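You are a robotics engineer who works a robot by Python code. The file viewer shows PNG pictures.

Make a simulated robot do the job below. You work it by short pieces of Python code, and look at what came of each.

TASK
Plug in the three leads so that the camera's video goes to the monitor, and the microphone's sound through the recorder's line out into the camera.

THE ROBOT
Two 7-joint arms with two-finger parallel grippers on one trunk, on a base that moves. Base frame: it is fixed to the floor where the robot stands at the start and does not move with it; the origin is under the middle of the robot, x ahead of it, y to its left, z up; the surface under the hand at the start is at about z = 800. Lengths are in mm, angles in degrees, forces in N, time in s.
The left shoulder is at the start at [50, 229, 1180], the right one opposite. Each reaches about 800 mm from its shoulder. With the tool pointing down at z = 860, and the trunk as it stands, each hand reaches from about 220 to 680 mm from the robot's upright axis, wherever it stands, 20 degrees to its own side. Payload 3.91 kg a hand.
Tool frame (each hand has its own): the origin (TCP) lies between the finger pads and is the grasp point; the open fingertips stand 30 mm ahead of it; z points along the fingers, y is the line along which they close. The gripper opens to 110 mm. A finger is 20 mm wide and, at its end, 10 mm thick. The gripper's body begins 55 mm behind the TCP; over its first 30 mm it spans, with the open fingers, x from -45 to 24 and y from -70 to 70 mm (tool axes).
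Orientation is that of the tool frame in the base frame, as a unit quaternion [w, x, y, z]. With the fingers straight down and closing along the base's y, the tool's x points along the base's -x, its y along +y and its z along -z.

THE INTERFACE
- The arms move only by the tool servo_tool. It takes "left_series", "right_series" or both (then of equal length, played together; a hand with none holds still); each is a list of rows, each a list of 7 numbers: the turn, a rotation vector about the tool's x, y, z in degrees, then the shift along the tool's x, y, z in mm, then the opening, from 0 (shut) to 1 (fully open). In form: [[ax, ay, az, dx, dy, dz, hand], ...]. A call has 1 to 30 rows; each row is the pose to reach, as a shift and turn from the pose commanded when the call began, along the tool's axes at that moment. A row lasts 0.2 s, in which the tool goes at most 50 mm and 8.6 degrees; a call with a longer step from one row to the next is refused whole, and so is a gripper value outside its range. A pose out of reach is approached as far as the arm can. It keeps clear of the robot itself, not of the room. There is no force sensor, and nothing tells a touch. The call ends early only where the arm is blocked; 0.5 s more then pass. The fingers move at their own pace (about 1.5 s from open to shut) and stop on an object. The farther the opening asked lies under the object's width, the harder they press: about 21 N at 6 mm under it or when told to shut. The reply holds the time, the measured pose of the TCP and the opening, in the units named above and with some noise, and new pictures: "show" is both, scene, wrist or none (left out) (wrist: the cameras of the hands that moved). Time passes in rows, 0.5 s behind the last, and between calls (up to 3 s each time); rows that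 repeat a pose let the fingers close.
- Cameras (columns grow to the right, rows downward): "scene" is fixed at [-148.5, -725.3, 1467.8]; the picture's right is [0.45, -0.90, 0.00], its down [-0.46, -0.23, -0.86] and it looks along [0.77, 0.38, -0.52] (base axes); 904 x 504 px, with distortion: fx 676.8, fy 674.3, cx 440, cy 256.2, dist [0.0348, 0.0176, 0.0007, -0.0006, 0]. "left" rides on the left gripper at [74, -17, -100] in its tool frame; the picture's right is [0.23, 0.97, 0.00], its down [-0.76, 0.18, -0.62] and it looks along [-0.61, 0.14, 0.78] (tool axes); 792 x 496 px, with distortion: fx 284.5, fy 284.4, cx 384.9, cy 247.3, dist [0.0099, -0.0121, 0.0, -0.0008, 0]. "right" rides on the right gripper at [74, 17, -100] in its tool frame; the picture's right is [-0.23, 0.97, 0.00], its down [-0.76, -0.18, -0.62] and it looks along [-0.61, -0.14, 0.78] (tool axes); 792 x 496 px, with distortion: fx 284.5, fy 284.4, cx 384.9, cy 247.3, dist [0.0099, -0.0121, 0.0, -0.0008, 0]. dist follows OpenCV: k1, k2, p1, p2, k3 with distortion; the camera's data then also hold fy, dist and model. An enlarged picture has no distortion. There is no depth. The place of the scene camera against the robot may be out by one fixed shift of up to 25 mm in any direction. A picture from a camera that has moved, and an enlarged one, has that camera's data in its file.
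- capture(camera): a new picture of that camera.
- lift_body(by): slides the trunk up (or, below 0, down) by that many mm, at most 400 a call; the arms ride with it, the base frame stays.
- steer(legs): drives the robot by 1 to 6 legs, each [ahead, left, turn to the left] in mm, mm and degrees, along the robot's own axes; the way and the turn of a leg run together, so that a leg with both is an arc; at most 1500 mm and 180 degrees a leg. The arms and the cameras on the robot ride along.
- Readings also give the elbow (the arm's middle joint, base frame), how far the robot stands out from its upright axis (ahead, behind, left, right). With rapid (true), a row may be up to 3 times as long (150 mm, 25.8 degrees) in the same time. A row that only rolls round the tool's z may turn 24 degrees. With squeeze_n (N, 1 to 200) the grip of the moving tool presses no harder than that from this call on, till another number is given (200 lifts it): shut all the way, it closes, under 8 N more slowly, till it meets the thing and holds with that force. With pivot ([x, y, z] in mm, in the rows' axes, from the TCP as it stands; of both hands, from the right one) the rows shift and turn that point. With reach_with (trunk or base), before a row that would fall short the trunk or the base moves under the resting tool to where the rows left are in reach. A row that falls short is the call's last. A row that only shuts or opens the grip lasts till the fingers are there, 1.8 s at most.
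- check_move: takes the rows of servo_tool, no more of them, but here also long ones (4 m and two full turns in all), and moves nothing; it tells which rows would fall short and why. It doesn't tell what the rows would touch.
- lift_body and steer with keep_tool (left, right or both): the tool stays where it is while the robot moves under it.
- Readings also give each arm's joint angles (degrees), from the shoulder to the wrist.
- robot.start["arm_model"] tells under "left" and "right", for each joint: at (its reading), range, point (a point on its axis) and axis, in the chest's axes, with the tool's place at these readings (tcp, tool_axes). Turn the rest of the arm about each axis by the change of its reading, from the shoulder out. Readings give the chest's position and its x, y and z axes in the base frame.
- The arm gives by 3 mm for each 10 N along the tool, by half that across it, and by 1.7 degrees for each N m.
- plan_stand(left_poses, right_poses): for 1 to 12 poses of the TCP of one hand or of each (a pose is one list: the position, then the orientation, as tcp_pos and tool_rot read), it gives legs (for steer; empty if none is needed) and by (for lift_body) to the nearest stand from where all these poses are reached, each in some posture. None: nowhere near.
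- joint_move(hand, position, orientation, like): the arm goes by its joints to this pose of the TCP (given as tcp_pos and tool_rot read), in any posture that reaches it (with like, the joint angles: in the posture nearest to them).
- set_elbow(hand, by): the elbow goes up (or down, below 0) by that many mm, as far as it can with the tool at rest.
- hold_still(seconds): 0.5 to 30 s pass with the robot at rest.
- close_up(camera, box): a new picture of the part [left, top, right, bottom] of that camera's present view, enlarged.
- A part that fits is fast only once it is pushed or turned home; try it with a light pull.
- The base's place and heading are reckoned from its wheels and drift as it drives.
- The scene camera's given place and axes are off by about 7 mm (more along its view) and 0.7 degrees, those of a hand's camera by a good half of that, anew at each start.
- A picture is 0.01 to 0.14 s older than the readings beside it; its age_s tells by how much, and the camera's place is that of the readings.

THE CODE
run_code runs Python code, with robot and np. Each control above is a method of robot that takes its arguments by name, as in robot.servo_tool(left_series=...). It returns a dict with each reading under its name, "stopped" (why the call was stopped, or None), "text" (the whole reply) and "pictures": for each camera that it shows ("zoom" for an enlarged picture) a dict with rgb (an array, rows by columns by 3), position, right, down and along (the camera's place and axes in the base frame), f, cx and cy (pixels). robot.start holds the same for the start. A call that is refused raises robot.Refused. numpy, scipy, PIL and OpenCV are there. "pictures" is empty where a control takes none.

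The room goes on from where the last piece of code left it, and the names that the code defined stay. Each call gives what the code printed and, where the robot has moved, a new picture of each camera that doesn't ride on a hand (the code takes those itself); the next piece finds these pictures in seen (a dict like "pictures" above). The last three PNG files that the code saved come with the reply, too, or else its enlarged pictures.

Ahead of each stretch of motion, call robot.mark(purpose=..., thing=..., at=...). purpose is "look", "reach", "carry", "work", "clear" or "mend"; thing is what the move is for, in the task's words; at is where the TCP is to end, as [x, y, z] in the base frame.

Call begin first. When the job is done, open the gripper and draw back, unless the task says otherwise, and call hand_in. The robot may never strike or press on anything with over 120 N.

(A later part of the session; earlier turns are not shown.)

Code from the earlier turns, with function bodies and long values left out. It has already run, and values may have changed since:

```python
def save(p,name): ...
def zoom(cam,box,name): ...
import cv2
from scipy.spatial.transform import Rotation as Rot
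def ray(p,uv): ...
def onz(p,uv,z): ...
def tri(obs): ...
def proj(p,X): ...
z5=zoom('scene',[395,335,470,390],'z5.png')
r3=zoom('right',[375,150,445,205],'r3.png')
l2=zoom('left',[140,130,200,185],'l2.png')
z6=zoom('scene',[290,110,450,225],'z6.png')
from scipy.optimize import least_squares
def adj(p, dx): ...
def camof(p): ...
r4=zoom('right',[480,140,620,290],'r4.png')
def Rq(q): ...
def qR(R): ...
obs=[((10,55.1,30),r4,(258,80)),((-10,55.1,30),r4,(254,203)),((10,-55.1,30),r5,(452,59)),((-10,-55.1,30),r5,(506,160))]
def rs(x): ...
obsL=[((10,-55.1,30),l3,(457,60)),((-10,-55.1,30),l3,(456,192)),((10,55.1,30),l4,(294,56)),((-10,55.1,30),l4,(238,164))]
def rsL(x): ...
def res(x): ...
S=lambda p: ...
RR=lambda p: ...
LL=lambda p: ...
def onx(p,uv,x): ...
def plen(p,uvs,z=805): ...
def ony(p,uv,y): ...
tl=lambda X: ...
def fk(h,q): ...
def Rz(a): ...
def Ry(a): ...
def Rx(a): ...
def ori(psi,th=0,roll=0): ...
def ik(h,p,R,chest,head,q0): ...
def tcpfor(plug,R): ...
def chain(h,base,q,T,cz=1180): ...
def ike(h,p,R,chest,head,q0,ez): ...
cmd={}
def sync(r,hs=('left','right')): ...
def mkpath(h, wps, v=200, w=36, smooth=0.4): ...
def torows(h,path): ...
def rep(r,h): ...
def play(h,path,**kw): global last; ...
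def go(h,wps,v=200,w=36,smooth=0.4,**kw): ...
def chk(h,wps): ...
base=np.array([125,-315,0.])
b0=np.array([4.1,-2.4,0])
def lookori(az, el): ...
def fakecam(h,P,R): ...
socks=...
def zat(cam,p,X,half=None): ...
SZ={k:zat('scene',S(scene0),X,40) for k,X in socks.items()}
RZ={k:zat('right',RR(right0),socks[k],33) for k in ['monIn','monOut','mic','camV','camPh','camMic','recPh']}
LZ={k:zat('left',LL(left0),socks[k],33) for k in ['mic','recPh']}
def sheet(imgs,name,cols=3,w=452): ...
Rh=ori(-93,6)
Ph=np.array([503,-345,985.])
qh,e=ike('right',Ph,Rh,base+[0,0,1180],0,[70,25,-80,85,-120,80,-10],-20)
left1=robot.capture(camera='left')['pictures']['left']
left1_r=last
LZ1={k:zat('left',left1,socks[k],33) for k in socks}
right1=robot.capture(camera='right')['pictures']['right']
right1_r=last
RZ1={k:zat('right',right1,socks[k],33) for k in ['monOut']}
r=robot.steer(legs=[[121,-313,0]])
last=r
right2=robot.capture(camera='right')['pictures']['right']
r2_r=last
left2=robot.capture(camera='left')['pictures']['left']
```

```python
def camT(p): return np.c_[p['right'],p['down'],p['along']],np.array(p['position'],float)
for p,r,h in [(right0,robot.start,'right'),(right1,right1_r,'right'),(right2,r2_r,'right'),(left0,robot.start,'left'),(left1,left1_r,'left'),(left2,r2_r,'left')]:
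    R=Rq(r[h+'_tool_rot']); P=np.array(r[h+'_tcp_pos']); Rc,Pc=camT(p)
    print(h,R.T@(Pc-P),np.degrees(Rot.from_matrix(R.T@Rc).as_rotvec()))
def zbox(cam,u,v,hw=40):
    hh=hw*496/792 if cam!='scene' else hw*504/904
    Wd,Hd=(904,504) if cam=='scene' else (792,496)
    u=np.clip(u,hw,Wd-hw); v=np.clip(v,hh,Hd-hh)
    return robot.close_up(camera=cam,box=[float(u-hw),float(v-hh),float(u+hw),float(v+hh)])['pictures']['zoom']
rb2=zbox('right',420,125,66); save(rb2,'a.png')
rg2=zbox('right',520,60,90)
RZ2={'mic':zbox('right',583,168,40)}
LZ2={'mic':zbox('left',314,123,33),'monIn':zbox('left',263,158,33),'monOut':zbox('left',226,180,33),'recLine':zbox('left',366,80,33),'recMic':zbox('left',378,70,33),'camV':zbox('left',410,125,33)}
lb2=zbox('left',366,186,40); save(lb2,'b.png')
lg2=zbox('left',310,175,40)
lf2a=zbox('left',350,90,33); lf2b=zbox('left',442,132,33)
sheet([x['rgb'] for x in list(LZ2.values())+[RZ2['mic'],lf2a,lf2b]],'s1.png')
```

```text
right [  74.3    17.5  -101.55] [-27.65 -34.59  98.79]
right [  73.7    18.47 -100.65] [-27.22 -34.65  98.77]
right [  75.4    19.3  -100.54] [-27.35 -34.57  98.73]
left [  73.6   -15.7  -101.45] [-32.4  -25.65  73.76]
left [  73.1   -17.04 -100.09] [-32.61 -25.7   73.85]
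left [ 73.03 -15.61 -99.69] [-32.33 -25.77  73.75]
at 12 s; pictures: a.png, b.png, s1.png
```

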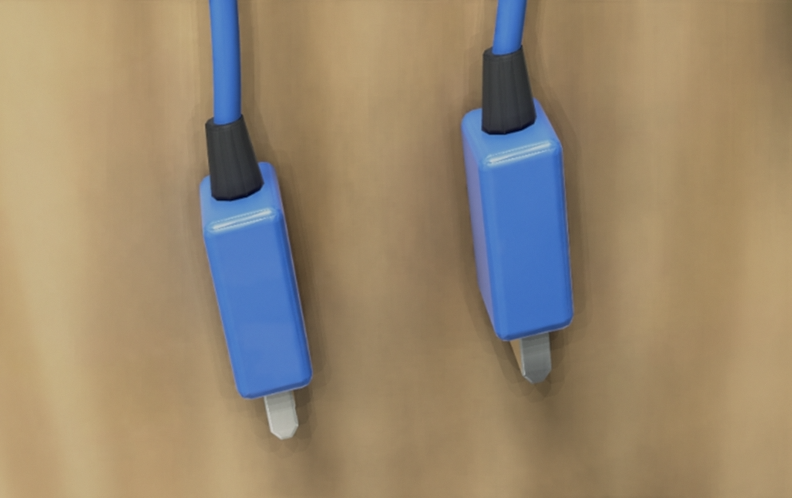

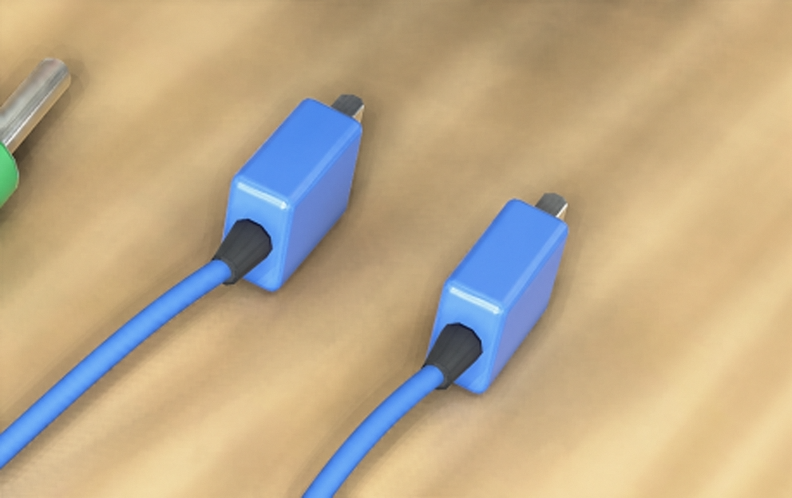

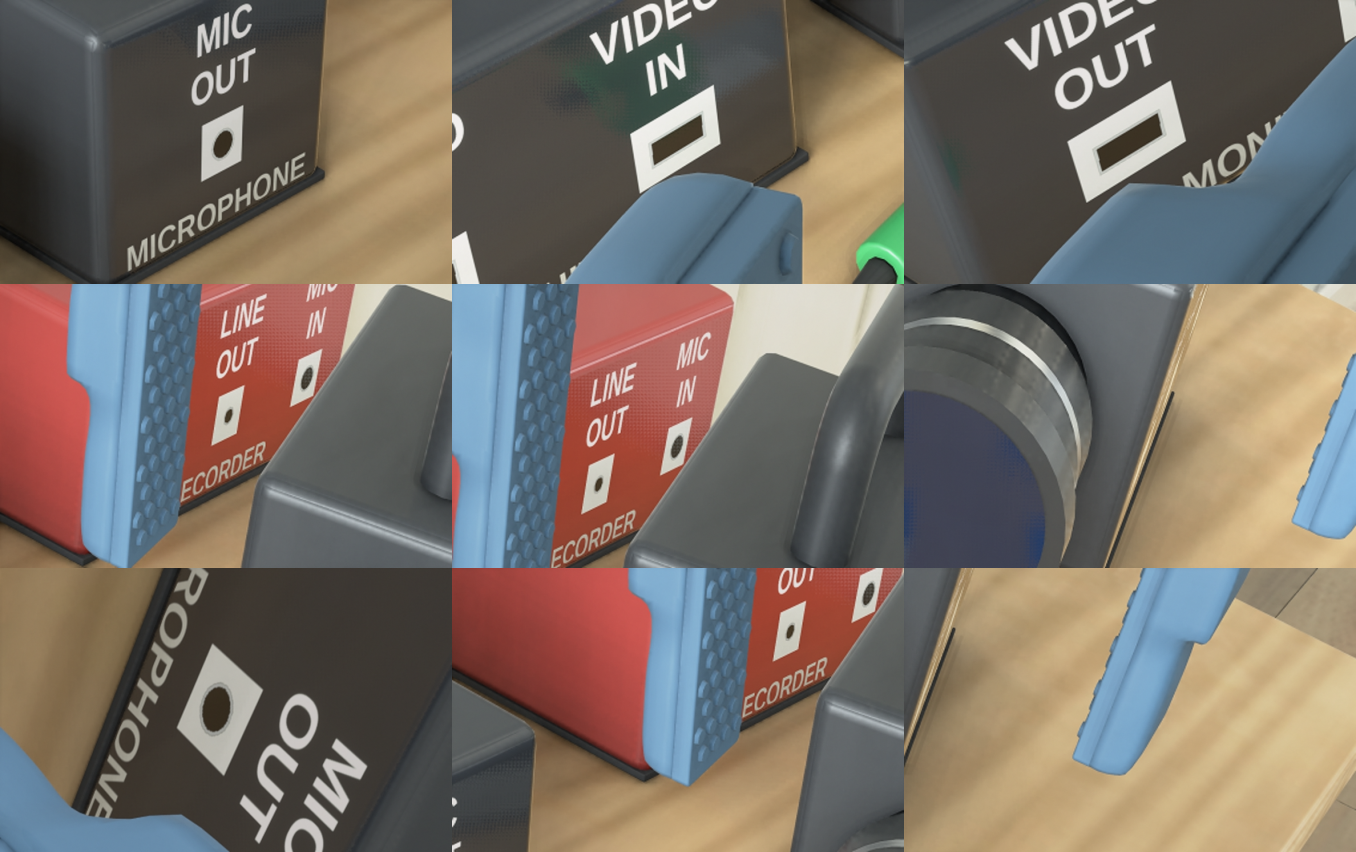

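```python
from scipy import ndimage as ndi
def plate(p,uv,dbg=None):
    im=np.asarray(p['rgb']).astype(float); g=ndi.gaussian_filter(im.min(axis=2),0.8)
    u,v=int(uv[0]),int(uv[1])
    m=(g>0.62*np.percentile(g[max(0,v-90):v+90,max(0,u-90):u+90],97)); 
    lab,n=ndi.label(m); best=None
    for i,sl in enumerate(ndi.find_objects(lab),1):
        c=(lab[sl]==i); f=ndi.binary_fill_holes(c)
        if f.sum()<600 or (f&~c).sum()<15: continue
        pts_=np.argwhere(f)[:,::-1]+[sl[1].start,sl[0].start]; hull=cv2.convexHull(pts_.astype('int32'))
        if f.sum()/cv2.contourArea(hull)<0.9 or (f&~c).sum()/f.sum()>0.36: continue
        d=np.linalg.norm(pts_.mean(0)-uv)
        if best is None or d<best[0]: best=(d,hull,f.sum())
    if best is None or best[0]>110: return None
    hull=best[1]
    for eps in np.arange(2,25,0.5):
        q=cv2.approxPolyDP(hull,eps,True)[:,0].astype(float)
        if len(q)<=4: break
    if len(q)!=4: return None
    for it in range(2):
        c=q.mean(0); lines=[]
        for i in range(4):
            a,b=q[i],q[(i+1)%4]; t=(b-a)/np.linalg.norm(b-a); n=np.array([t[1],-t[0]]); n*=np.sign(n@(a-c)); E=[]
            for s_ in np.linspace(0.15,0.8,24):
                x=a+(b-a)*s_; o=np.linspace(-5,5,41); pr=ndi.map_coordinates(g,[(x[1]+o*n[1]),(x[0]+o*n[0])],order=1); d=-np.gradient(pr); d=np.clip(d-0.3*d.max(),0,None)
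                if d.sum()>0: E.append(x+n*(d@o/d.sum()))
            l=cv2.fitLine(np.array(E,'float32'),cv2.DIST_HUBER,0.3,0.01,0.01)[:,0]; nn=np.array([l[1],-l[0]]); lines.append((nn,nn@l[2:]))
        q=np.array([np.linalg.solve(np.array([lines[i-1][0],lines[i][0]]),[lines[i-1][1],lines[i][1]]) for i in range(4)])
    return q
DEV={'monIn':'mon','monOut':'mon','mic':'mic','recLine':'rec','recMic':'rec','recPh':'rec','camV':'cam','camPh':'cam','camMic':'cam'}
HEAD={'mon':-7.8,'mic':-11.,'rec':-10.,'cam':6.4}
PSZ={'v':[26.,16.],'l':[19.,19.],'s':[18.,18.]}; TYP={'monIn':'v','monOut':'v','camV':'v','mic':'l','recMic':'l','recLine':'s','recPh':'s','camPh':'s','camMic':'s'}
def corners(X,psi,sz):
    y=Rz(psi)[:,1]; return np.array([np.array(X)+a*y*sz[0]/2+np.array([0,0,b*sz[1]/2]) for a,b in[(1,1),(-1,1),(-1,-1),(1,-1)]])
def order(q,pred):
    best=None
    for fl in(q,q[::-1]):
        for k in range(4):
            c=np.roll(fl,k,0); e=np.linalg.norm((c-c.mean(0))-(pred-pred.mean(0)))
            if best is None or e<best[0]: best=(e,c)
    return best[1]
POBS=[]  # (view, cam, stand, pic, socket, corners)
ims=[]
def addplate(view,cam,stand,p,k,pa,uv=None):
    pred=np.array([proj(pa,X) for X in corners(socks[k],HEAD[DEV[k]],PSZ[TYP[k]])])
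    q=plate(p,pred.mean(0) if uv is None else np.array(uv,float))
    if q is None: print('miss',view,k); return
    q=order(q,pred); POBS.append((view,cam,stand,{a:b for a,b in p.items() if a!='rgb'},k,q))
    im=np.asarray(p['rgb']).copy(); cv2.polylines(im,[(q*16).astype('int32')],True,(0,255,0),1,cv2.LINE_AA,4)
    c=q.mean(0).astype(int); im=np.pad(im,((150,150),(150,150),(0,0)))[c[1]:c[1]+300,c[0]:c[0]+300].copy(); cv2.putText(im,view+k,(5,25),0,0.8,(255,255,0),2); ims.append(im)
for k in socks: addplate('s0','scene',0,SZ[k],k,S(SZ[k])) if k!='recPh' else None
for k in ['monIn','monOut','mic','camV','camMic','recPh']: addplate('r0','right',0,RZ[k],k,RR(RZ[k]))
for k in ['mic','recPh']: addplate('l0','left',0,LZ[k],k,LL(LZ[k]))
for k in ['monIn','monOut','mic','recLine','recPh']: addplate('l1','left',0,LZ1[k],k,LZ1[k])
addplate('r1','right',0,RZ1['monOut'],'monOut',RZ1['monOut'],(396,249))
addplate('r2','right',1,RZ2['mic'],'mic',RZ2['mic'],(385,245))
for k in ['mic','monIn','monOut','recLine']: addplate('l2','left',1,LZ2[k],k,LZ2[k],(396,249))
sheet(ims,'s1.png',7,200)
```

```text
miss r1 monOut
at 12 s; pictures: s1.png
```

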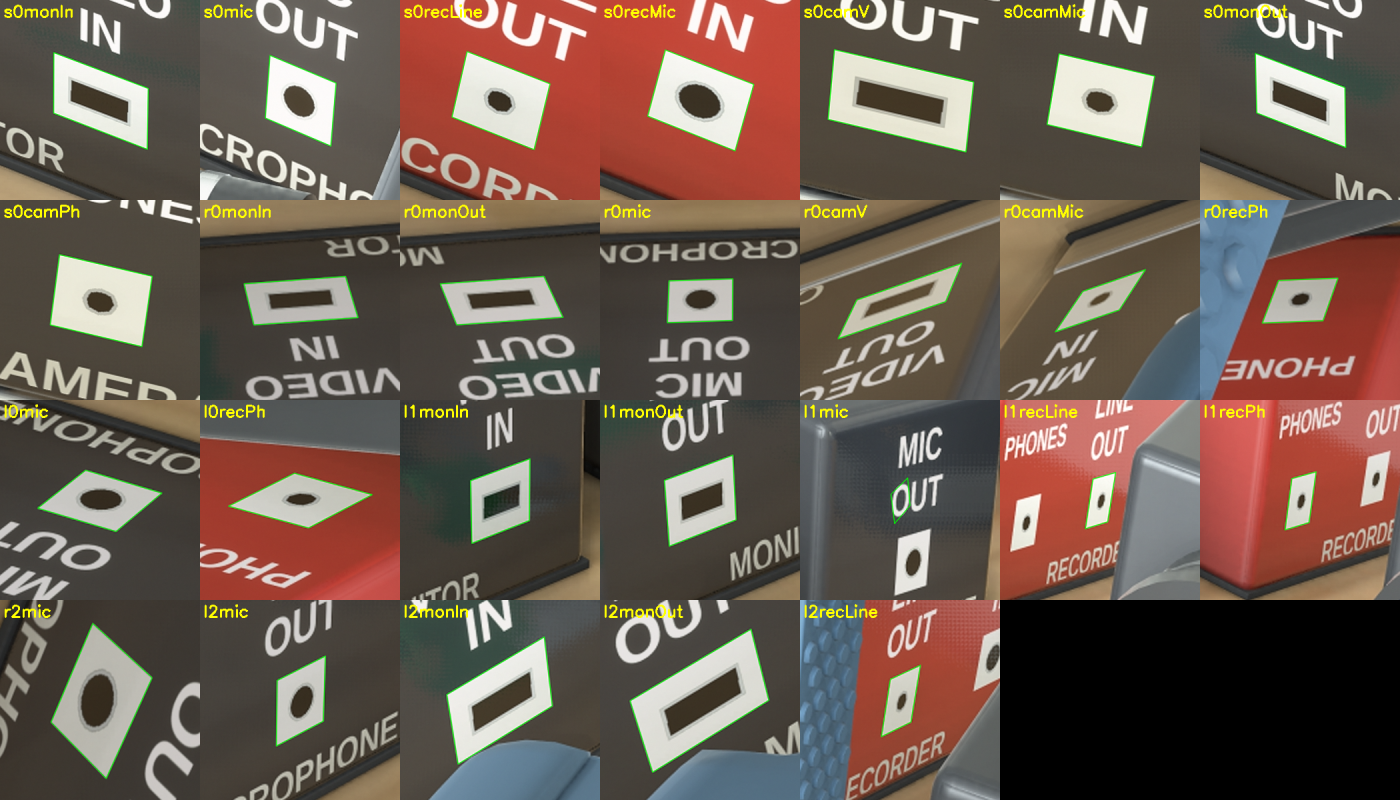

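```python
POBS=[o for o in POBS if not(o[0]=='l1' and o[4]=='mic')]
addplate('l1','left',0,LZ1['mic'],'mic',LZ1['mic'],(390,325))
save(lf2a,'a.png'); save(lf2b,'b.png'); save(rg2,'c.png')
```

```text
at 12 s; pictures: a.png, b.png, c.png
```

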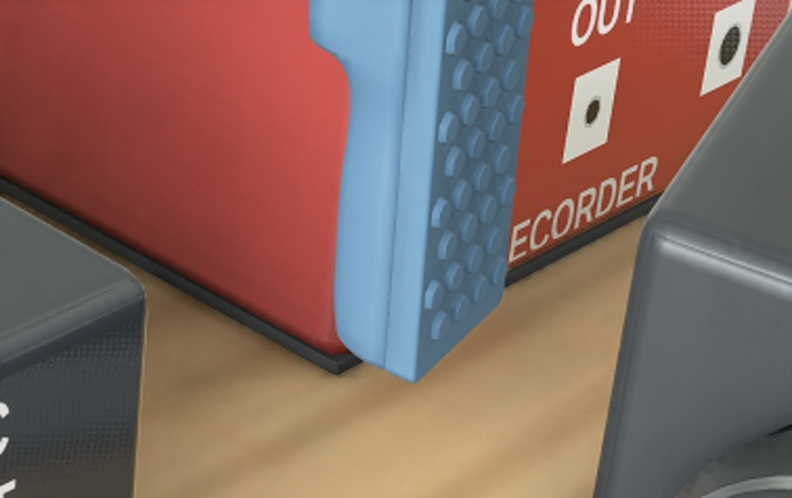

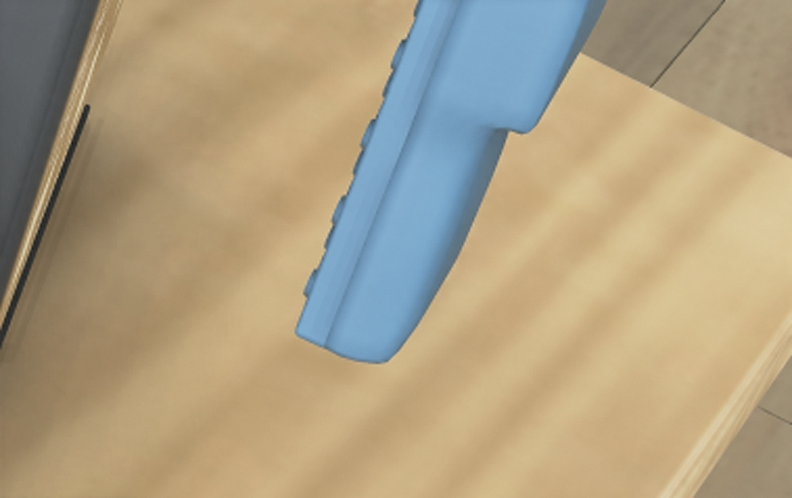

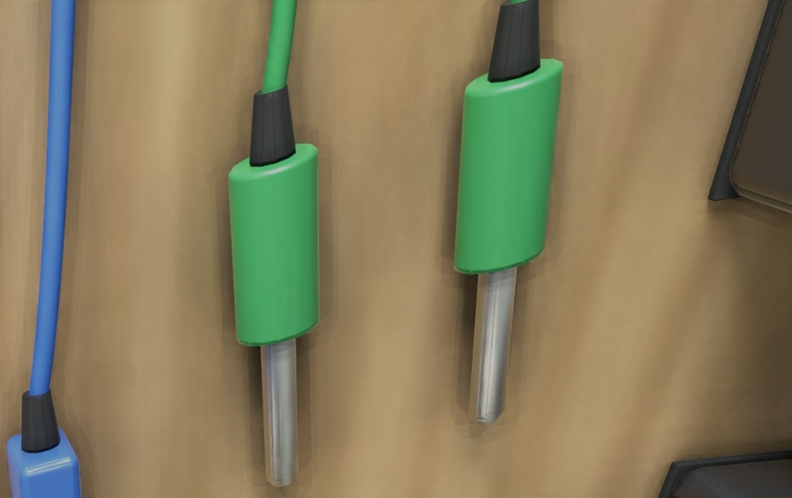

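```python
lib=r'''
def rv(x): return Rot.from_rotvec(np.radians(x)).as_matrix()
def strip(p): return {a:b for a,b in p.items() if a!='rgb'}
def orth(R):
    u,s,vt=np.linalg.svd(R); return u@vt
def pin(p,Rc,Pc,X):
    c=(np.atleast_2d(X)-Pc)@Rc; return np.c_[p['f']*c[:,0]/c[:,2]+p['cx'],p['f']*c[:,1]/c[:,2]+p['cy']]
_sph=np.array([[np.cos(e)*np.cos(a),np.cos(e)*np.sin(a),np.sin(e)] for e in np.radians([0,30,60]) for a in np.radians([0,30,60,90])]+[[0,0,1]])
_sg=np.array([[a,b,c] for a in(1,-1) for b in(1,-1) for c in(1,-1)])
_an=np.radians(np.arange(0,360,7.5)); _cs=np.c_[np.cos(_an),np.sin(_an)]
def ring(x,r): return np.c_[np.full(len(_an),x),r*_cs]
def model(kind,part,d):
    # origin: centre of the body's front face, x forward
    if kind=='blue':
        L,W_,T_,r,l,w,t,c=d
        if part=='body': return np.concatenate([s*(np.array([L,W_,T_])/2-r+r*_sph)-[L/2,0,0] for s in _sg])
        return np.array([[x,a*(w/2-e),b*(t/2-e)] for x,e in[(0,0),(l-1.5*c,0),(l,c)] for a in(1,-1) for b in(1,-1)])
    L,D,r,l,dd,c=d
    if part=='body': return np.concatenate([ring(x,q) for x,q in[(0,D/2-r),(-0.3*r,D/2-0.3*r),(-r,D/2),(-L+r,D/2),(-L+0.3*r,D/2-0.3*r),(-L,D/2-r)]])
    return np.concatenate([ring(x,q) for x,q in[(0,dd/2),(l-1.5*c,dd/2),(l,dd/2-c)]])
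def colok(kind,c):
    r,g,b=c[...,0],c[...,1],c[...,2]
    if kind=='blue': return (b-r)/(b+1)
    if kind=='green': return (g-np.maximum(r,b))/(g+1)*1.5
    if kind=='yellow': return ((np.minimum(r,g)-b)/(r+1)-0.3)*1.8
def edges(p,Rc,Pc,kind,part,d,Ro,Po,rng=8,step=7,keep=None):
    im=cv2.GaussianBlur(np.asarray(p['rgb']).astype('float32'),(0,0),0.9); H,W_=im.shape[:2]
    M=model(kind,part,d); uv=pin(p,Rc,Pc,M@Ro.T+Po); hi=cv2.convexHull(uv.astype('float32'),returnPoints=False)[:,0]; c=uv[hi].mean(0); out=[]; acc=0
    bh=cv2.convexHull(pin(p,Rc,Pc,model(kind,'body',d)@Ro.T+Po).astype('float32'))
    o=np.arange(-rng-3,rng+3.01,0.5)
    for i,j in zip(hi,np.roll(hi,-1)):
        e=uv[j]-uv[i]; L=np.linalg.norm(e)
        if L<1e-6: continue
        n=np.array([e[1],-e[0]])/L; n*=np.sign(n@(uv[i]-c))
        while acc<L:
            t=acc/L; acc+=step if part=='body' else step*0.6; x=uv[i]+t*e
            if not(12<x[0]<W_-12 and 12<x[1]<H-12): continue
            if keep is not None and not keep(x): continue
            if part!='body' and cv2.pointPolygonTest(bh,(float(x[0]),float(x[1])),True)>-6: continue
            pr=cv2.remap(im,(x[0]+o*n[0]).astype('float32')[None],(x[1]+o*n[1]).astype('float32')[None],cv2.INTER_LINEAR)[0]
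            if part=='body':
                sc=colok(kind,pr); g=-np.gradient(sc); g[:6]=0; g[-6:]=0; k=g.argmax()
                if k<6 or sc[k-6]<0.42 or sc[k+6]>0.3: continue
                a,b=pr[k-6],pr[k+6]; s=(pr-a)@(b-a)/((b-a)@(b-a)); pos=o[k-6]+0.5*(np.sum(1-np.clip(s[k-6:k+7],0,1))-0.5)
            else:
                g=np.linalg.norm(np.gradient(pr,axis=0),axis=1)*np.exp(-0.5*(o/rng)**2); g[:6]=0; g[-6:]=0; k=g.argmax()
                if g[k]<3: continue
                ww=np.clip(g[k-3:k+4]-0.5*g[k],0,None); pos=ww@o[k-3:k+4]/ww.sum()
            out.append((i,j,t,n[0],n[1],n@x+pos,x[0]+pos*n[0],x[1]+pos*n[1]))
        acc-=L
    return np.array(out).reshape(-1,8)
def eres(p,Rc,Pc,M,E):
    i,j=E[:,0].astype(int),E[:,1].astype(int); uv=pin(p,Rc,Pc,M); x=uv[i]*(1-E[:,2:3])+uv[j]*E[:,2:3]
    return (x*E[:,3:5]).sum(1)-E[:,5]
def draw(im,p,Rc,Pc,kind,d,Ro,Po,Es=()):
    for part in('body','pin'):
        uv=pin(p,Rc,Pc,model(kind,part,d)@Ro.T+Po); cv2.polylines(im,[(cv2.convexHull(uv.astype('float32'))*16).astype('int32')],True,(255,0,0),1,cv2.LINE_AA,4)
    for E in Es:
        for e in E: cv2.circle(im,(int(e[6]*16),int(e[7]*16)),20,(0,255,255),-1,cv2.LINE_AA,4)
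    return im
def solve(par,free,fun,**kw):
    sizes=[len(par[k]) for k in free]
    def un(x):
        q=dict(par); o=0
        for k,n in zip(free,sizes): q[k]=x[o:o+n]; o+=n
        return q
    s=least_squares(lambda x:fun(un(x)),np.concatenate([np.array(par[k],float) for k in free]),loss='soft_l1',f_scale=1.5,x_scale='jac',max_nfev=25,**kw)
    sd=np.sqrt(np.diag(np.linalg.pinv(s.jac.T@s.jac)))
    return un(s.x),un(sd),s
def tcam(par,cam,stand,p,view=None):
    Rc,Pc=camT(p); Rc=orth(Rc); m=par[cam]
    Pc=Pc+Rc@m[:3]; Rc=Rc@rv(m[3:])
    if view is not None and 'v'+view in par: w=par['v'+view]; Pc=Pc+w[:3]; Rc=rv(w[3:])@Rc
    if cam!='scene' and 'st%d'%stand in par:
        w=par['st%d'%stand]; Rd=Rz(w[2]); c0=np.array([500,-400,0.]); Pc=Rd@(Pc-c0)+c0+[w[0],w[1],0]; Rc=Rd@Rc
    return Rc,Pc
def objR(o): return Rz(o[3])@Ry(o[4])@Rx(o[5])
'''
exec(lib)
MOUNT={}
def mount(h,lst):
    Rs=[];Ps=[]
    for p,r in lst:
        R=Rq(r[h+'_tool_rot']); P=np.array(r[h+'_tcp_pos']); Rc,Pc=camT(p); Rs.append(R.T@orth(Rc)); Ps.append(R.T@(Pc-P))
    MOUNT[h]=(Rot.from_matrix(Rs).mean().as_matrix(),np.mean(Ps,0))
MS={'right':[(right0,robot.start),(right1,right1_r),(right2,r2_r)],'left':[(left0,robot.start),(left1,left1_r),(left2,r2_r)]}
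for h in MS: mount(h,MS[h])
MOUNT['right']=(MOUNT['right'][0],np.array([74,17.4,-100.4])); MOUNT['left']=(MOUNT['left'][0],np.array([73.7,-16.7,-100.3]))
def toolof(h,p):
    Rc,Pc=camT(p); R=orth(Rc)@MOUNT[h][0].T; return Pc-R@MOUNT[h][1],R
# finger corner observations: (view,cam,stand,pic,hand,hand's own picture,(sx,sy),half opening,uv)
FOBS=[('r0','right',0,p,'right',right0,(np.sign(X[0]),np.sign(X[1])),55.1,uv) for X,p,uv in obs]+[('l0','left',0,p,'left',left0,(np.sign(X[0]),np.sign(X[1])),55.1,uv) for X,p,uv in obsL]
FOBS+=[('s0','scene',0,z6,'right',right0,(1,1),55.1,(217,366)),('s0','scene',0,z6,'right',right0,(-1,1),55.1,(261,338)),
 ('l2','left',1,lf2a,'right',right2,(1,1),55.1,(416,382)),('l2','left',1,lf2a,'right',right2,(-1,1),55.1,(503,301)),('l2','left',1,lf2b,'right',right2,(1,-1),55.1,(295,335))]
par={'scene':np.zeros(6),'right':np.zeros(6),'left':np.zeros(6),'st0':np.zeros(3),'fing':np.array([10,0.5,30.]),'psz':np.array([26,16,19,19,18,18.])}
for v in['r0','l0','l1','r2','l2']: par['v'+v]=np.zeros(6)
for k in socks: par[k]=np.array(socks[k],float)
for k in HEAD: par['h'+k]=np.array([HEAD[k]])
def psz(par,k): i='vls'.index(TYP[k])*2; return par['psz'][i:i+2]
SOBS=[]; DIM0={'blue':[28,20,12,1.5,10,14,4.5,1.],'green':[28,15,1,28,6.35,1.],'yellow':[26,12,1,14,3.5,0.7]}
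for k in DIM0: par[k]=np.array(DIM0[k],float)
def fun(par):
    r=[par['scene']/[14,14,14,.5,.5,.5],par['right']/[3,3,6,.3,.3,.3],par['left']/[3,3,6,.3,.3,.3],(par['fing']-[10,0.5,30])/[0.5,0.5,0.7]]
    for k in par:
        if k[:2]=='st': r.append(par[k]/[5,5,0.5])
        if k[0]=='v' : r.append(par[k]/[.3,.3,.3,.06,.06,.06])
    for k in DIM0: r.append((par[k]-DIM0[k])/np.where(np.array(DIM0[k])<2,0.3,2))
    for a,b in[('monIn','monOut'),('recLine','recMic'),('recLine','recPh'),('camV','camPh'),('camV','camMic')]:
        d=par[a]-par[b]; r.append(np.array([d[2],d@Rz(par['h'+DEV[a]][0])[:,0]])/0.05)
    for view,cam,st,p,k,q in POBS:
        Rc,Pc=tcam(par,cam,st,p,view); r.append((pin(p,Rc,Pc,corners(par[k],par['h'+DEV[k]][0],psz(par,k)))-q).ravel()/1.0)
    for view,cam,st,p,h,hp,sg,g,uv in FOBS:
        Rc,Pc=tcam(par,cam,st,p,view); P,R=toolof(h,hp); f=par['fing']; X=P+R@np.array([sg[0]*f[0],sg[1]*(g+f[1]),f[2]])
        if st==0: w=par['st0']; c0=np.array([500,-400,0.]); X=Rz(w[2])@(X-c0)+c0+[w[0],w[1],0]
        if cam==h: Rc,Pc=tcam(par,cam,st,p,None)
        r.append((pin(p,Rc,Pc,X)[0]-uv)/2.5)
    for view,cam,st,p,name,kind,part,E in SOBS:
        if len(E)==0: continue
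        Rc,Pc=tcam(par,cam,st,p,view); o=par[name]; r.append(eres(p,Rc,Pc,model(kind,part,par[kind])@objR(o).T+o[:3],E)/(3.0 if part=='body' else 5.0))
    return np.concatenate(r)
free=[k for k in par if k not in DIM0]
par,sd,s=solve(par,free,fun); print(s.cost,len(s.fun))
for k in free: print(k,par[k],sd[k])
```

```text
334.7436256356687 318
scene [ 0.15 10.96 -4.13  0.1   0.02  0.02] [3.45 3.03 4.47 0.15 0.17 0.12]
right [-1.37 -0.68  5.19  0.06 -0.07 -0.22] [0.99 0.89 1.77 0.16 0.15 0.12]
left [-0.46  0.41 -3.46  0.24 -0.    0.09] [0.53 0.77 1.54 0.14 0.11 0.11]
st0 [ 0.6  -1.74 -0.08] [1.27 1.85 0.12]
fing [ 9.69  0.39 31.3 ] [0.2  0.36 0.89]
psz [24.94 16.09 16.04 16.09 16.01 16.15] [0.13 0.1  0.1  0.11 0.1  0.11]
vr0 [ 1.28 -0.87 -2.25 -0.05  0.02 -0.01] [1.17 0.89 1.69 0.07 0.06 0.06]
vl0 [-0.42 -0.2  -0.45 -0.22  0.1  -0.14] [0.48 0.34 0.5  0.12 0.1  0.11]
vl1 [-0.05 -2.    0.2  -0.37 -0.05 -0.04] [0.3  2.07 0.34 0.15 0.07 0.06]
vr2 [-1.04  1.01 -0.63  0.19  0.47  0.05] [1.06 0.99 0.65 0.16 0.29 0.07]
vl2 [-0.2   4.45  0.71 -0.27  0.04  0.08] [0.32 1.87 0.66 0.17 0.06 0.08]
monIn [ 678.05 -317.6   830.52] [1.24 1.84 1.72]
mic [ 667.4  -450.08  830.18] [1.21 2.17 1.78]
recLine [ 667.24 -693.64  830.6 ] [1.5  3.11 2.03]
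recMic [ 657.5  -743.91  830.63] [1.55 3.34 2.03]
camV [ 505.93 -536.52  845.98] [0.81 2.39 1.83]
camMic [ 516.95 -631.14  846.02] [0.92 2.76 1.83]
monOut [ 687.4  -248.89  830.54] [1.33 1.72 1.72]
camPh [ 511.48 -583.89  845.99] [0.86 2.57 1.83]
recPh [ 676.22 -643.01  830.73] [1.52 3.06 2.04]
hmon [-7.75] [0.17]
hmic [-10.9] [0.32]
hrec [-10.95] [0.33]
hcam [6.65] [0.18]
at 12 s; pictures: none, as the robot has not moved
```

```python
def report(par):
    for view,cam,st,p,k,q in POBS:
        Rc,Pc=tcam(par,cam,st,p,view); e=pin(p,Rc,Pc,corners(par[k],par['h'+DEV[k]][0],psz(par,k)))-q; print(view,k,e.mean(0).round(1),np.abs(e-e.mean(0)).max().round(1),end=' | ')
    print()
    for view,cam,st,p,h,hp,sg,g,uv in FOBS:
        Rc,Pc=tcam(par,cam,st,p,view); P,R=toolof(h,hp); f=par['fing']; X=P+R@np.array([sg[0]*f[0],sg[1]*(g+f[1]),f[2]])
        if st==0: w=par['st0']; c0=np.array([500,-400,0.]); X=Rz(w[2])@(X-c0)+c0+[w[0],w[1],0]
        if cam==h: Rc,Pc=tcam(par,cam,st,p,None)
        print(view,h,sg,(pin(p,Rc,Pc,X)[0]-uv).round(1))
report(par)
for a,b in[(left1,LZ1['mic']),(left2,LZ2['mic']),(left2,lf2a),(right2,rb2),(right0,RZ['mic']),(right0,r4)]: print(a['position'],b['position'],a['along']*1000,b['along']*1000)
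```

```text
s0 monIn [ 0.1 -0.3] 0.4 | s0 mic [-0. -1.] 0.7 | s0 recLine [ 2.9 -3.4] 0.9 | s0 recMic [-0.1  0.3] 1.2 | s0 camV [-0.7  0.6] 1.0 | s0 camMic [0.2 1.3] 0.6 | s0 monOut [1.5 0.2] 1.0 | s0 camPh [-0.2  0.6] 0.6 | r0 monIn [ 1.8 -0.1] 0.5 | r0 monOut [2.8 0.2] 0.5 | r0 mic [ 0.5 -1.6] 0.5 | r0 camV [0.3 3.4] 0.8 | r0 camMic [0.8 0.8] 0.5 | r0 recPh [-0.9 -2.2] 0.7 | l0 mic [-0.7 -0. ] 0.3 | l0 recPh [ 0.6 -0.2] 0.9 | l1 monIn [ 0.3 -0.8] 0.5 | l1 monOut [ 1.4 -1.1] 0.6 | l1 recLine [-0.1  0.8] 0.7 | l1 recPh [-0.1 -0.4] 0.6 | r2 mic [ 0.  -0.1] 1.1 | l2 mic [-0.3 -0.3] 0.6 | l2 monIn [0.1 0.7] 1.0 | l2 monOut [-0.6  1.8] 0.5 | l2 recLine [ 3.4 -2.3] 0.9 | l1 mic [-1.4  1.4] 0.1 | 
r0 right (np.int64(1), np.float64(1.0)) [-26.1  -3.5]
r0 right (np.int64(-1), np.float64(1.0)) [-24.8  -6.1]
r0 right (np.int64(1), np.float64(-1.0)) [-7.9 -9.7]
r0 right (np.int64(-1), np.float64(-1.0)) [ -8.2 -10.1]
l0 left (np.int64(1), np.float64(-1.0)) [-8.   3.3]
l0 left (np.int64(-1), np.float64(-1.0)) [-7.4  1.9]
l0 left (np.int64(1), np.float64(1.0)) [-3.3  3.9]
l0 left (np.int64(-1), np.float64(1.0)) [-3.3  2.4]
s0 right (1, 1) [-13.1  11.7]
s0 right (-1, 1) [-11.5   9.5]
l2 right (1, 1) [-1.2 -1. ]
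l2 right (-1, 1) [ 0.8 -4.3]
l2 right (1, -1) [-7.5 -2.6]
[ 309.2  294.4 1130.4] [ 309.2  294.4 1130.4] [  49.1 -612.4 -789. ] [  49.1 -612.4 -789. ]
[ 431.2  -25.5 1130.1] [ 431.2  -25.5 1130.1] [  46.9 -613.1 -788.7] [  46.9 -613.1 -788.7]
[ 431.2  -25.5 1130.1] [ 431.2  -25.5 1130.1] [  46.9 -613.1 -788.7] [  46.9 -613.1 -788.7]
[ 526.7 -268.3 1078.1] [ 526.7 -268.3 1078.1] [-180.  -675.4 -715.2] [-180.  -675.4 -715.2]
[ 309.5 -349.2 1272.2] [ 309.5 -349.2 1272.2] [ 607.9 -140.4 -781.5] [ 607.9 -140.4 -781.5]
[ 309.5 -349.2 1272.2] [ 309.5 -349.2 1272.2] [ 607.9 -140.4 -781.5] [ 607.9 -140.4 -781.5]
at 12 s; pictures: none, as the robot has not moved
```

```python
def solve(par,free,fun,loss='linear',n=30):
    sizes=[len(par[k]) for k in free]
    def un(x):
        q=dict(par); o=0
        for k,m in zip(free,sizes): q[k]=x[o:o+m]; o+=m
        return q
    x=np.concatenate([np.array(par[k],float) for k in free])
    for it in range(n):
        r0=fun(un(x)); J=np.empty((len(r0),len(x)))
        for i in range(len(x)):
            y=x.copy(); y[i]+=1e-3; J[:,i]=(fun(un(y))-r0)/1e-3
        w=np.ones(len(r0)) if (loss=='linear' or it==0) else 1/np.sqrt(1+(r0/2.0)**2)
        H=J.T@(J*w[:,None])+1e-6*np.eye(len(x)); dx=-np.linalg.solve(H,J.T@(w*r0)); x=x+dx
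        if np.abs(dx).max()<0.01: break
    r0=fun(un(x))
    return un(x),un(np.sqrt(np.diag(np.linalg.inv(H)))),r0
par,sd,r0=solve(par,free,fun); print((r0**2).sum(),len(r0))
for k in free: print(k,par[k],sd[k])
report(par)
```

```text
40.20511351114169 318
scene [ -4.46  17.25 -12.67   0.34   0.57  -0.21] [1.73 1.33 2.45 0.07 0.1  0.07]
right [-4.07 -2.2   7.2  -0.14  0.06 -0.04] [0.33 0.42 0.71 0.1  0.09 0.08]
left [-1.27  2.18 -5.6   0.49  0.01  0.13] [0.23 0.37 0.83 0.06 0.05 0.07]
st0 [ 0.78 -6.69 -0.09] [0.76 0.62 0.07]
fing [ 9.71  0.6  30.6 ] [0.12 0.19 0.37]
psz [25.18 16.22 16.24 16.23 16.17 16.25] [0.07 0.07 0.07 0.08 0.07 0.07]
vr0 [ 0.01  0.05 -0.06 -0.02  0.01  0.02] [0.28 0.28 0.28 0.05 0.05 0.06]
vl0 [ 0.01  0.01  0.01  0.02 -0.   -0.01] [0.29 0.28 0.29 0.05 0.05 0.05]
vl1 [-0.04 -0.05  0.04 -0.03 -0.   -0.03] [0.29 0.29 0.29 0.04 0.05 0.05]
vr2 [ 0.1  -0.1   0.16 -0.04 -0.04  0.  ] [0.28 0.28 0.28 0.05 0.05 0.06]
vl2 [ 0.16  0.13  0.15 -0.   -0.01  0.06] [0.26 0.28 0.27 0.04 0.05 0.05]
monIn [ 682.33 -322.84  827.12] [0.49 0.6  0.69]
mic [ 671.19 -456.47  827.  ] [0.48 0.72 0.78]
recLine [ 671.45 -702.32  826.86] [0.66 1.26 0.97]
recMic [ 662.48 -753.46  826.86] [0.69 1.39 0.98]
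camV [ 506.87 -542.94  842.95] [0.37 0.75 0.83]
camMic [ 518.19 -638.32  842.95] [0.45 0.98 0.83]
monOut [ 691.93 -253.45  827.13] [0.56 0.6  0.69]
camPh [ 512.53 -590.66  842.94] [0.4  0.86 0.83]
recPh [ 680.42 -651.22  826.86] [0.65 1.26 0.98]
hmon [-7.88] [0.11]
hmic [-10.96] [0.26]
hrec [-9.95] [0.15]
hcam [6.77] [0.11]
s0 monIn [-0.2  0.1] 0.2 | s0 mic [-0.  0.] 0.2 | s0 recLine [ 0.1 -0.1] 0.1 | s0 recMic [-0.  0.] 0.5 | s0 camV [0.1 0.1] 0.7 | s0 camMic [-0.1  0. ] 0.3 | s0 monOut [ 0.2 -0.1] 0.4 | s0 camPh [ 0.  -0.1] 0.3 | r0 monIn [-0.   0.1] 0.2 | r0 monOut [-0. -0.] 0.7 | r0 mic [ 0.  -0.3] 0.3 | r0 camV [ 0.1 -0.1] 0.7 | r0 camMic [-0.1  0.1] 0.3 | r0 recPh [0.  0.1] 0.3 | l0 mic [-0.   0.1] 0.3 | l0 recPh [ 0.  -0.1] 0.2 | l1 monIn [-0.1 -0.2] 0.5 | l1 monOut [0.1 0. ] 0.3 | l1 recLine [-0.1 -0.1] 0.3 | l1 recPh [ 0.1 -0. ] 0.2 | r2 mic [0. 0.] 0.3 | l2 mic [-0.1 -0.3] 0.4 | l2 monIn [0.1 0.1] 0.6 | l2 monOut [-0.1  0.1] 0.6 | l2 recLine [0.1 0.2] 0.4 | l1 mic [0.  0.3] 0.2 | 
r0 right (np.int64(1), np.float64(1.0)) [-0.3  0.3]
r0 right (np.int64(-1), np.float64(1.0)) [-1.2 -0.4]
r0 right (np.int64(1), np.float64(-1.0)) [-0.6 -1. ]
r0 right (np.int64(-1), np.float64(-1.0)) [-0.1 -0.4]
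l0 left (np.int64(1), np.float64(-1.0)) [1.1 1.5]
l0 left (np.int64(-1), np.float64(-1.0)) [ 0.9 -0.6]
l0 left (np.int64(1), np.float64(1.0)) [-0.9  0.9]
l0 left (np.int64(-1), np.float64(1.0)) [-0.5 -0.9]
s0 right (1, 1) [-0.6  0.5]
s0 right (-1, 1) [ 0.1 -0.9]
l2 right (1, 1) [-2.1  0.9]
l2 right (-1, 1) [ 0.4 -3.1]
l2 right (1, -1) [0.5 0.3]
at 12 s; pictures: none, as the robot has not moved
```

```python
def CAL(p,cam,st=1,view=None):
    Rc,Pc=tcam(par,cam,st,p,view); q=dict(p); q['position']=Pc; q['right'],q['down'],q['along']=Rc.T; return q
VW={'s0':('scene',0),'r0':('right',0),'l0':('left',0),'l1':('left',0),'r2':('right',1),'l2':('left',1)}
cv_=lambda p,v:CAL(p,*VW[v],v)
b1c=tri([(cv_(z5,'s0'),(238,292)),(cv_(r3,'r0'),(438,143)),(cv_(l2,'l0'),(513,203)),(cv_(rb2,'r2'),(225,121))]); 
b2c=tri([(cv_(z5,'s0'),(366,157)),(cv_(r3,'r0'),(460,337)),(cv_(l2,'l0'),(542,403)),(cv_(rb2,'r2'),(503,50))])
g1c=tri([(cv_(SZ['green'],'s0'),(170,262)),(cv_(rg2,'r2'),(271,90))]); g2c=tri([(cv_(SZ['green'],'s0'),(295,111)),(cv_(rg2,'r2'),(520,4))])
g1t=tri([(cv_(SZ['green'],'s0'),(606,390)),(cv_(rg2,'r2'),(280,483))]); g2t=tri([(cv_(SZ['green'],'s0'),(724,231)),(cv_(rg2,'r2'),(488,419))])
print(b1c,b2c,g1c,g2c,g1t,g2t,sep='\n')
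par['B1']=np.r_[b1c[0]+38*Rz(-93)[:,0],-93,0,90]; par['B2']=np.r_[b2c[0]+38*Rz(-93)[:,0],-93,0,90]
for n,c,t in[('G1',g1c,g1t),('G2',g2c,g2t)]:
    d=t[0]-c[0]; par[n]=np.r_[c[0]+38*d/np.linalg.norm(d),np.degrees(np.arctan2(d[1],d[0])),0,0]
PV={'B1':[('s0',z5),('r0',r3),('l0',l2),('r2',rb2),('l2',lb2)],'G1':[('s0',SZ['green']),('r0',RZ['green']),('l0',LZ['green']),('r2',rg2),('l2',lg2)]}
PV['B2']=PV['B1']; PV['G2']=PV['G1']; KIND={'B':'blue','G':'green','Y':'yellow'}
def collect(names,rng,parts=('body','pin')):
    out=[]
    for n in names:
        kind=KIND[n[0]]
        for v,p in PV[n]:
            Rc,Pc=tcam(par,*VW[v],p,v)
            for part in parts: out.append((v,*VW[v],strip(p),n,kind,part,edges(p,Rc,Pc,kind,part,par[kind],objR(par[n]),par[n][:3],rng)))
    return out
fun0=fun
def fun(par): return np.r_[fun0(par),[par[n][5]/0.1 for n in par if n[0] in 'GY' and len(n)==2]]
for rng_,parts in[(16,('body',)),(8,('body',)),(12,('body','pin')),(5,('body','pin'))]:
    SOBS=collect(['B1','B2','G1','G2'],rng_,parts)
    par,sd,r0=solve(par,['B1','B2','G1','G2','blue','green'],fun,'soft',6)
    print((r0**2).sum(),len(r0))
for k in['B1','B2','G1','G2','blue','green']: print(k,par[k],sd[k])
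def overlay(names,fn,cols=2,w=700):
    ims=[]
    for v,p in PV[names[0]]:
        im=np.asarray(p['rgb']).copy(); Rc,Pc=tcam(par,*VW[v],p,v)
        for n in names: draw(im,p,Rc,Pc,KIND[n[0]],par[KIND[n[0]]],objR(par[n]),par[n][:3],[o[7] for o in SOBS if o[0]==v and o[4]==n])
        ims.append(im)
    sheet(ims,fn,cols,w)
overlay(['B1','B2'],'a.png'); overlay(['G1','G2'],'b.png')
```

```text
(array([ 509.68, -353.93,  809.94]), array([0.47, 0.42, 0.38, 0.39]))
(array([ 549.59, -356.24,  809.64]), array([0.37, 0.39, 0.24, 0.26]))
(array([ 596.07, -321.58,  806.33]), array([0.11, 0.11]))
(array([ 635.85, -321.31,  806.84]), array([0.31, 0.31]))
(array([ 596.46, -389.03,  806.94]), array([0.03, 0.03]))
(array([ 637.53, -388.41,  806.48]), array([0.02, 0.02]))
443.43882059357696 1518
267.06485810582706 1521
653.9616119787827 2607
266.73326261930674 2554
B1 [ 507.59 -392.11  809.7   -93.28   -0.22   89.73] [0.06 0.1  0.12 0.24 0.47 0.38]
B2 [ 547.52 -394.34  809.65  -93.29   -0.13   89.94] [0.08 0.1  0.13 0.26 0.47 0.46]
G1 [ 596.3  -359.82  806.62  -89.83   -0.56   -0.  ] [0.06 0.08 0.08 0.19 0.26 0.1 ]
G2 [ 636.42 -359.25  806.58  -89.7    -0.47   -0.  ] [0.07 0.08 0.09 0.24 0.3  0.1 ]
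blue [28.02 20.71 12.04  1.94  8.87 14.67  4.04  1.11] [0.17 0.21 0.11 0.19 0.18 0.32 0.19 0.16]
green [27.94 14.77  0.68 28.64  6.01  1.11] [0.13 0.05 0.15 0.18 0.06 0.17]
at 12 s; pictures: a.png, b.png
```

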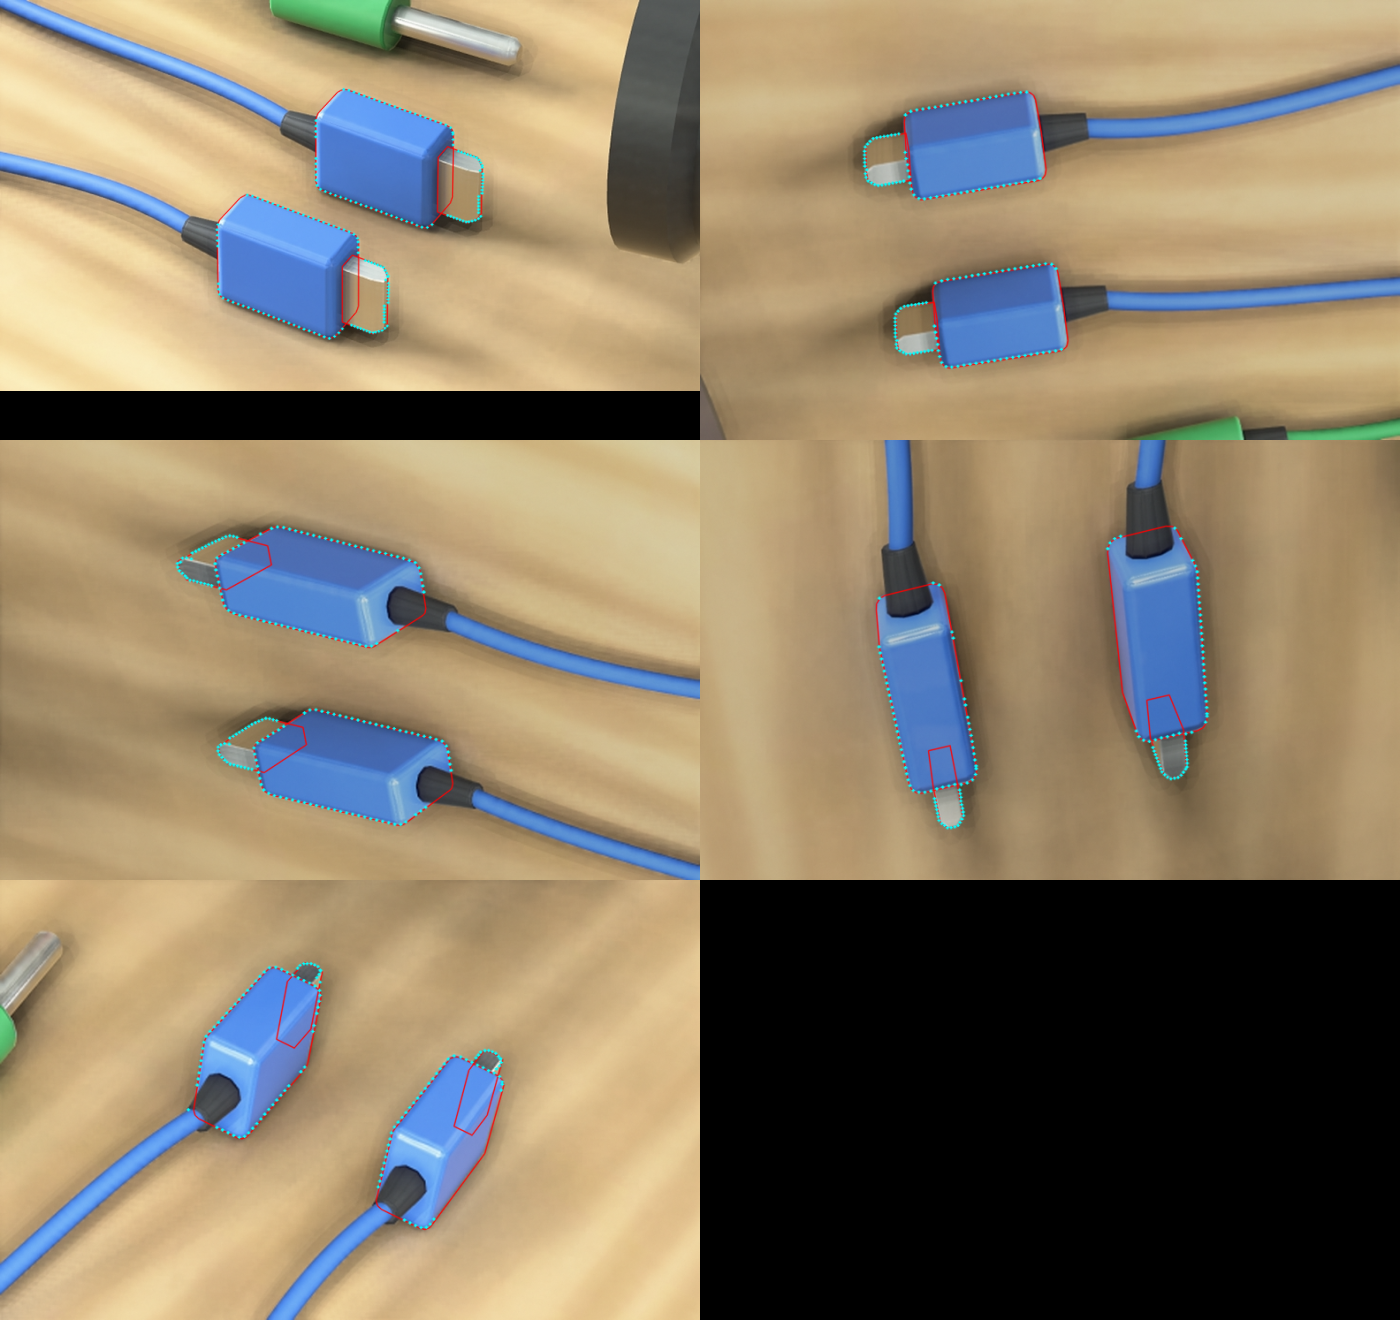

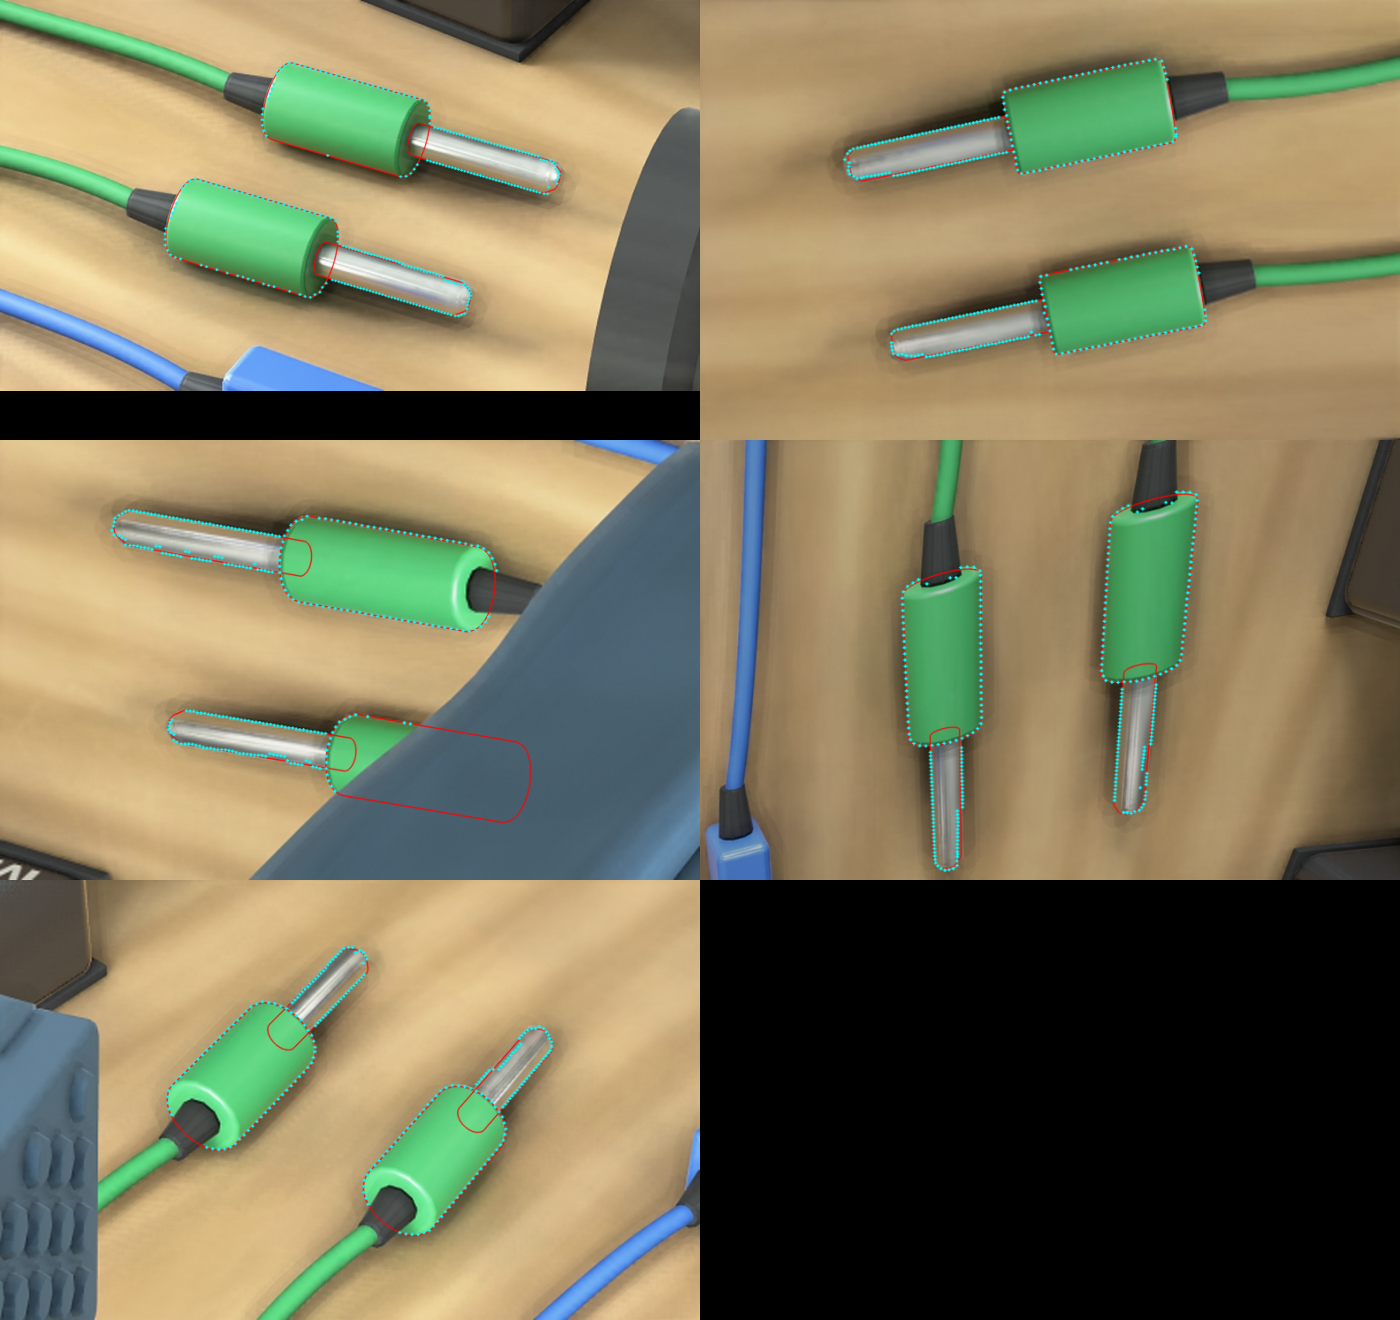

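```python
allfree=[k for k in par if k not in('yellow',)]
par,sd,r0=solve(par,allfree,fun,'soft',3); print((r0**2).sum())
for k in['right','left','fing','B1','B2','G1','G2','blue','green','camV','monIn','mic']: print(k,par[k],sd[k])
def cap(h): return robot.capture(camera=h)['pictures'][h]
def resync(h='right',p=None):
    p=p or cap(h); P,R=toolof(h,p); print('resync',h,P,'d',P-cmd[h][0],np.degrees(Rot.from_matrix(R@cmd[h][1].T).as_rotvec())); cmd[h][0]=P; cmd[h][1]=R; return p
resync()
ZT=par['B1'][2]-10.4; TIP=30.5
o=par['B1']; ax=Rz(o[3])[:,0]; la=Rz(o[3])[:,1]; c=o[:3]-14*ax
Rs=ori(o[3],0); Ps=c+la*(9.5-23); Ps[2]=ZT+15.5+TIP
robot.mark(purpose='reach',thing='blue video lead, first plug',at=Ps.tolist())
go('right',[(Ps+[0,0,35],Rs,46),(Ps,Rs,46,70)],v=140)
p=resync(); save(p,'a.png')
zr=zbox('right',396,205,110); save(zr,'b.png')
zl=zbox('left',376,186,50); save(zl,'c.png')
```

```text
236.97288674218376
right [-3.86 -1.97  6.9  -0.09  0.   -0.03] [0.27 0.34 0.63 0.07 0.07 0.06]
left [-1.27  2.33 -6.07  0.49  0.01  0.17] [0.23 0.32 0.75 0.05 0.05 0.06]
fing [ 9.74  0.7  30.48] [0.12 0.18 0.36]
B1 [ 507.85 -391.93  809.8   -93.2    -0.07   90.01] [0.23 0.43 0.48 0.25 0.48 0.38]
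B2 [ 547.78 -394.2   809.75  -93.28   -0.06   89.98] [0.24 0.44 0.49 0.27 0.47 0.47]
G1 [ 596.6  -359.74  806.72  -89.85   -0.53    0.  ] [0.27 0.45 0.49 0.2  0.27 0.1 ]
G2 [ 636.75 -359.21  806.66  -89.74   -0.47   -0.  ] [0.31 0.47 0.51 0.25 0.31 0.1 ]
blue [27.96 20.74 11.99  1.88  8.88 14.69  4.06  1.09] [0.17 0.22 0.11 0.19 0.18 0.32 0.19 0.17]
green [27.94 14.78  0.65 28.65  6.01  1.11] [0.14 0.05 0.15 0.19 0.06 0.17]
camV [ 507.16 -542.85  842.91] [0.3  0.48 0.53]
monIn [ 682.73 -322.82  827.17] [0.36 0.49 0.51]
mic [ 671.44 -456.5   827.08] [0.36 0.52 0.54]
resync right [ 504.69 -351.12  985.82] d [ 1.99  1.38 -0.08] [0.06 0.02 0.03]
right t 13.8 pos [ 493.8 -378.1  845.6] err [-1.36 -0.9   0.2 ] roterr [-0.24  0.09  0.28] grip 46.7 q [70.2, 26.6, -95.2, 107.4, -111.2, 82.4, -4.1] chest [121.6, -318.7, 1180.8] stopped None
resync right [ 494.57 -378.27  844.53] d [-0.59 -1.08 -0.87] [-0.15  0.11  0.28]
at 14 s; pictures: scene, a.png, b.png, c.png
```

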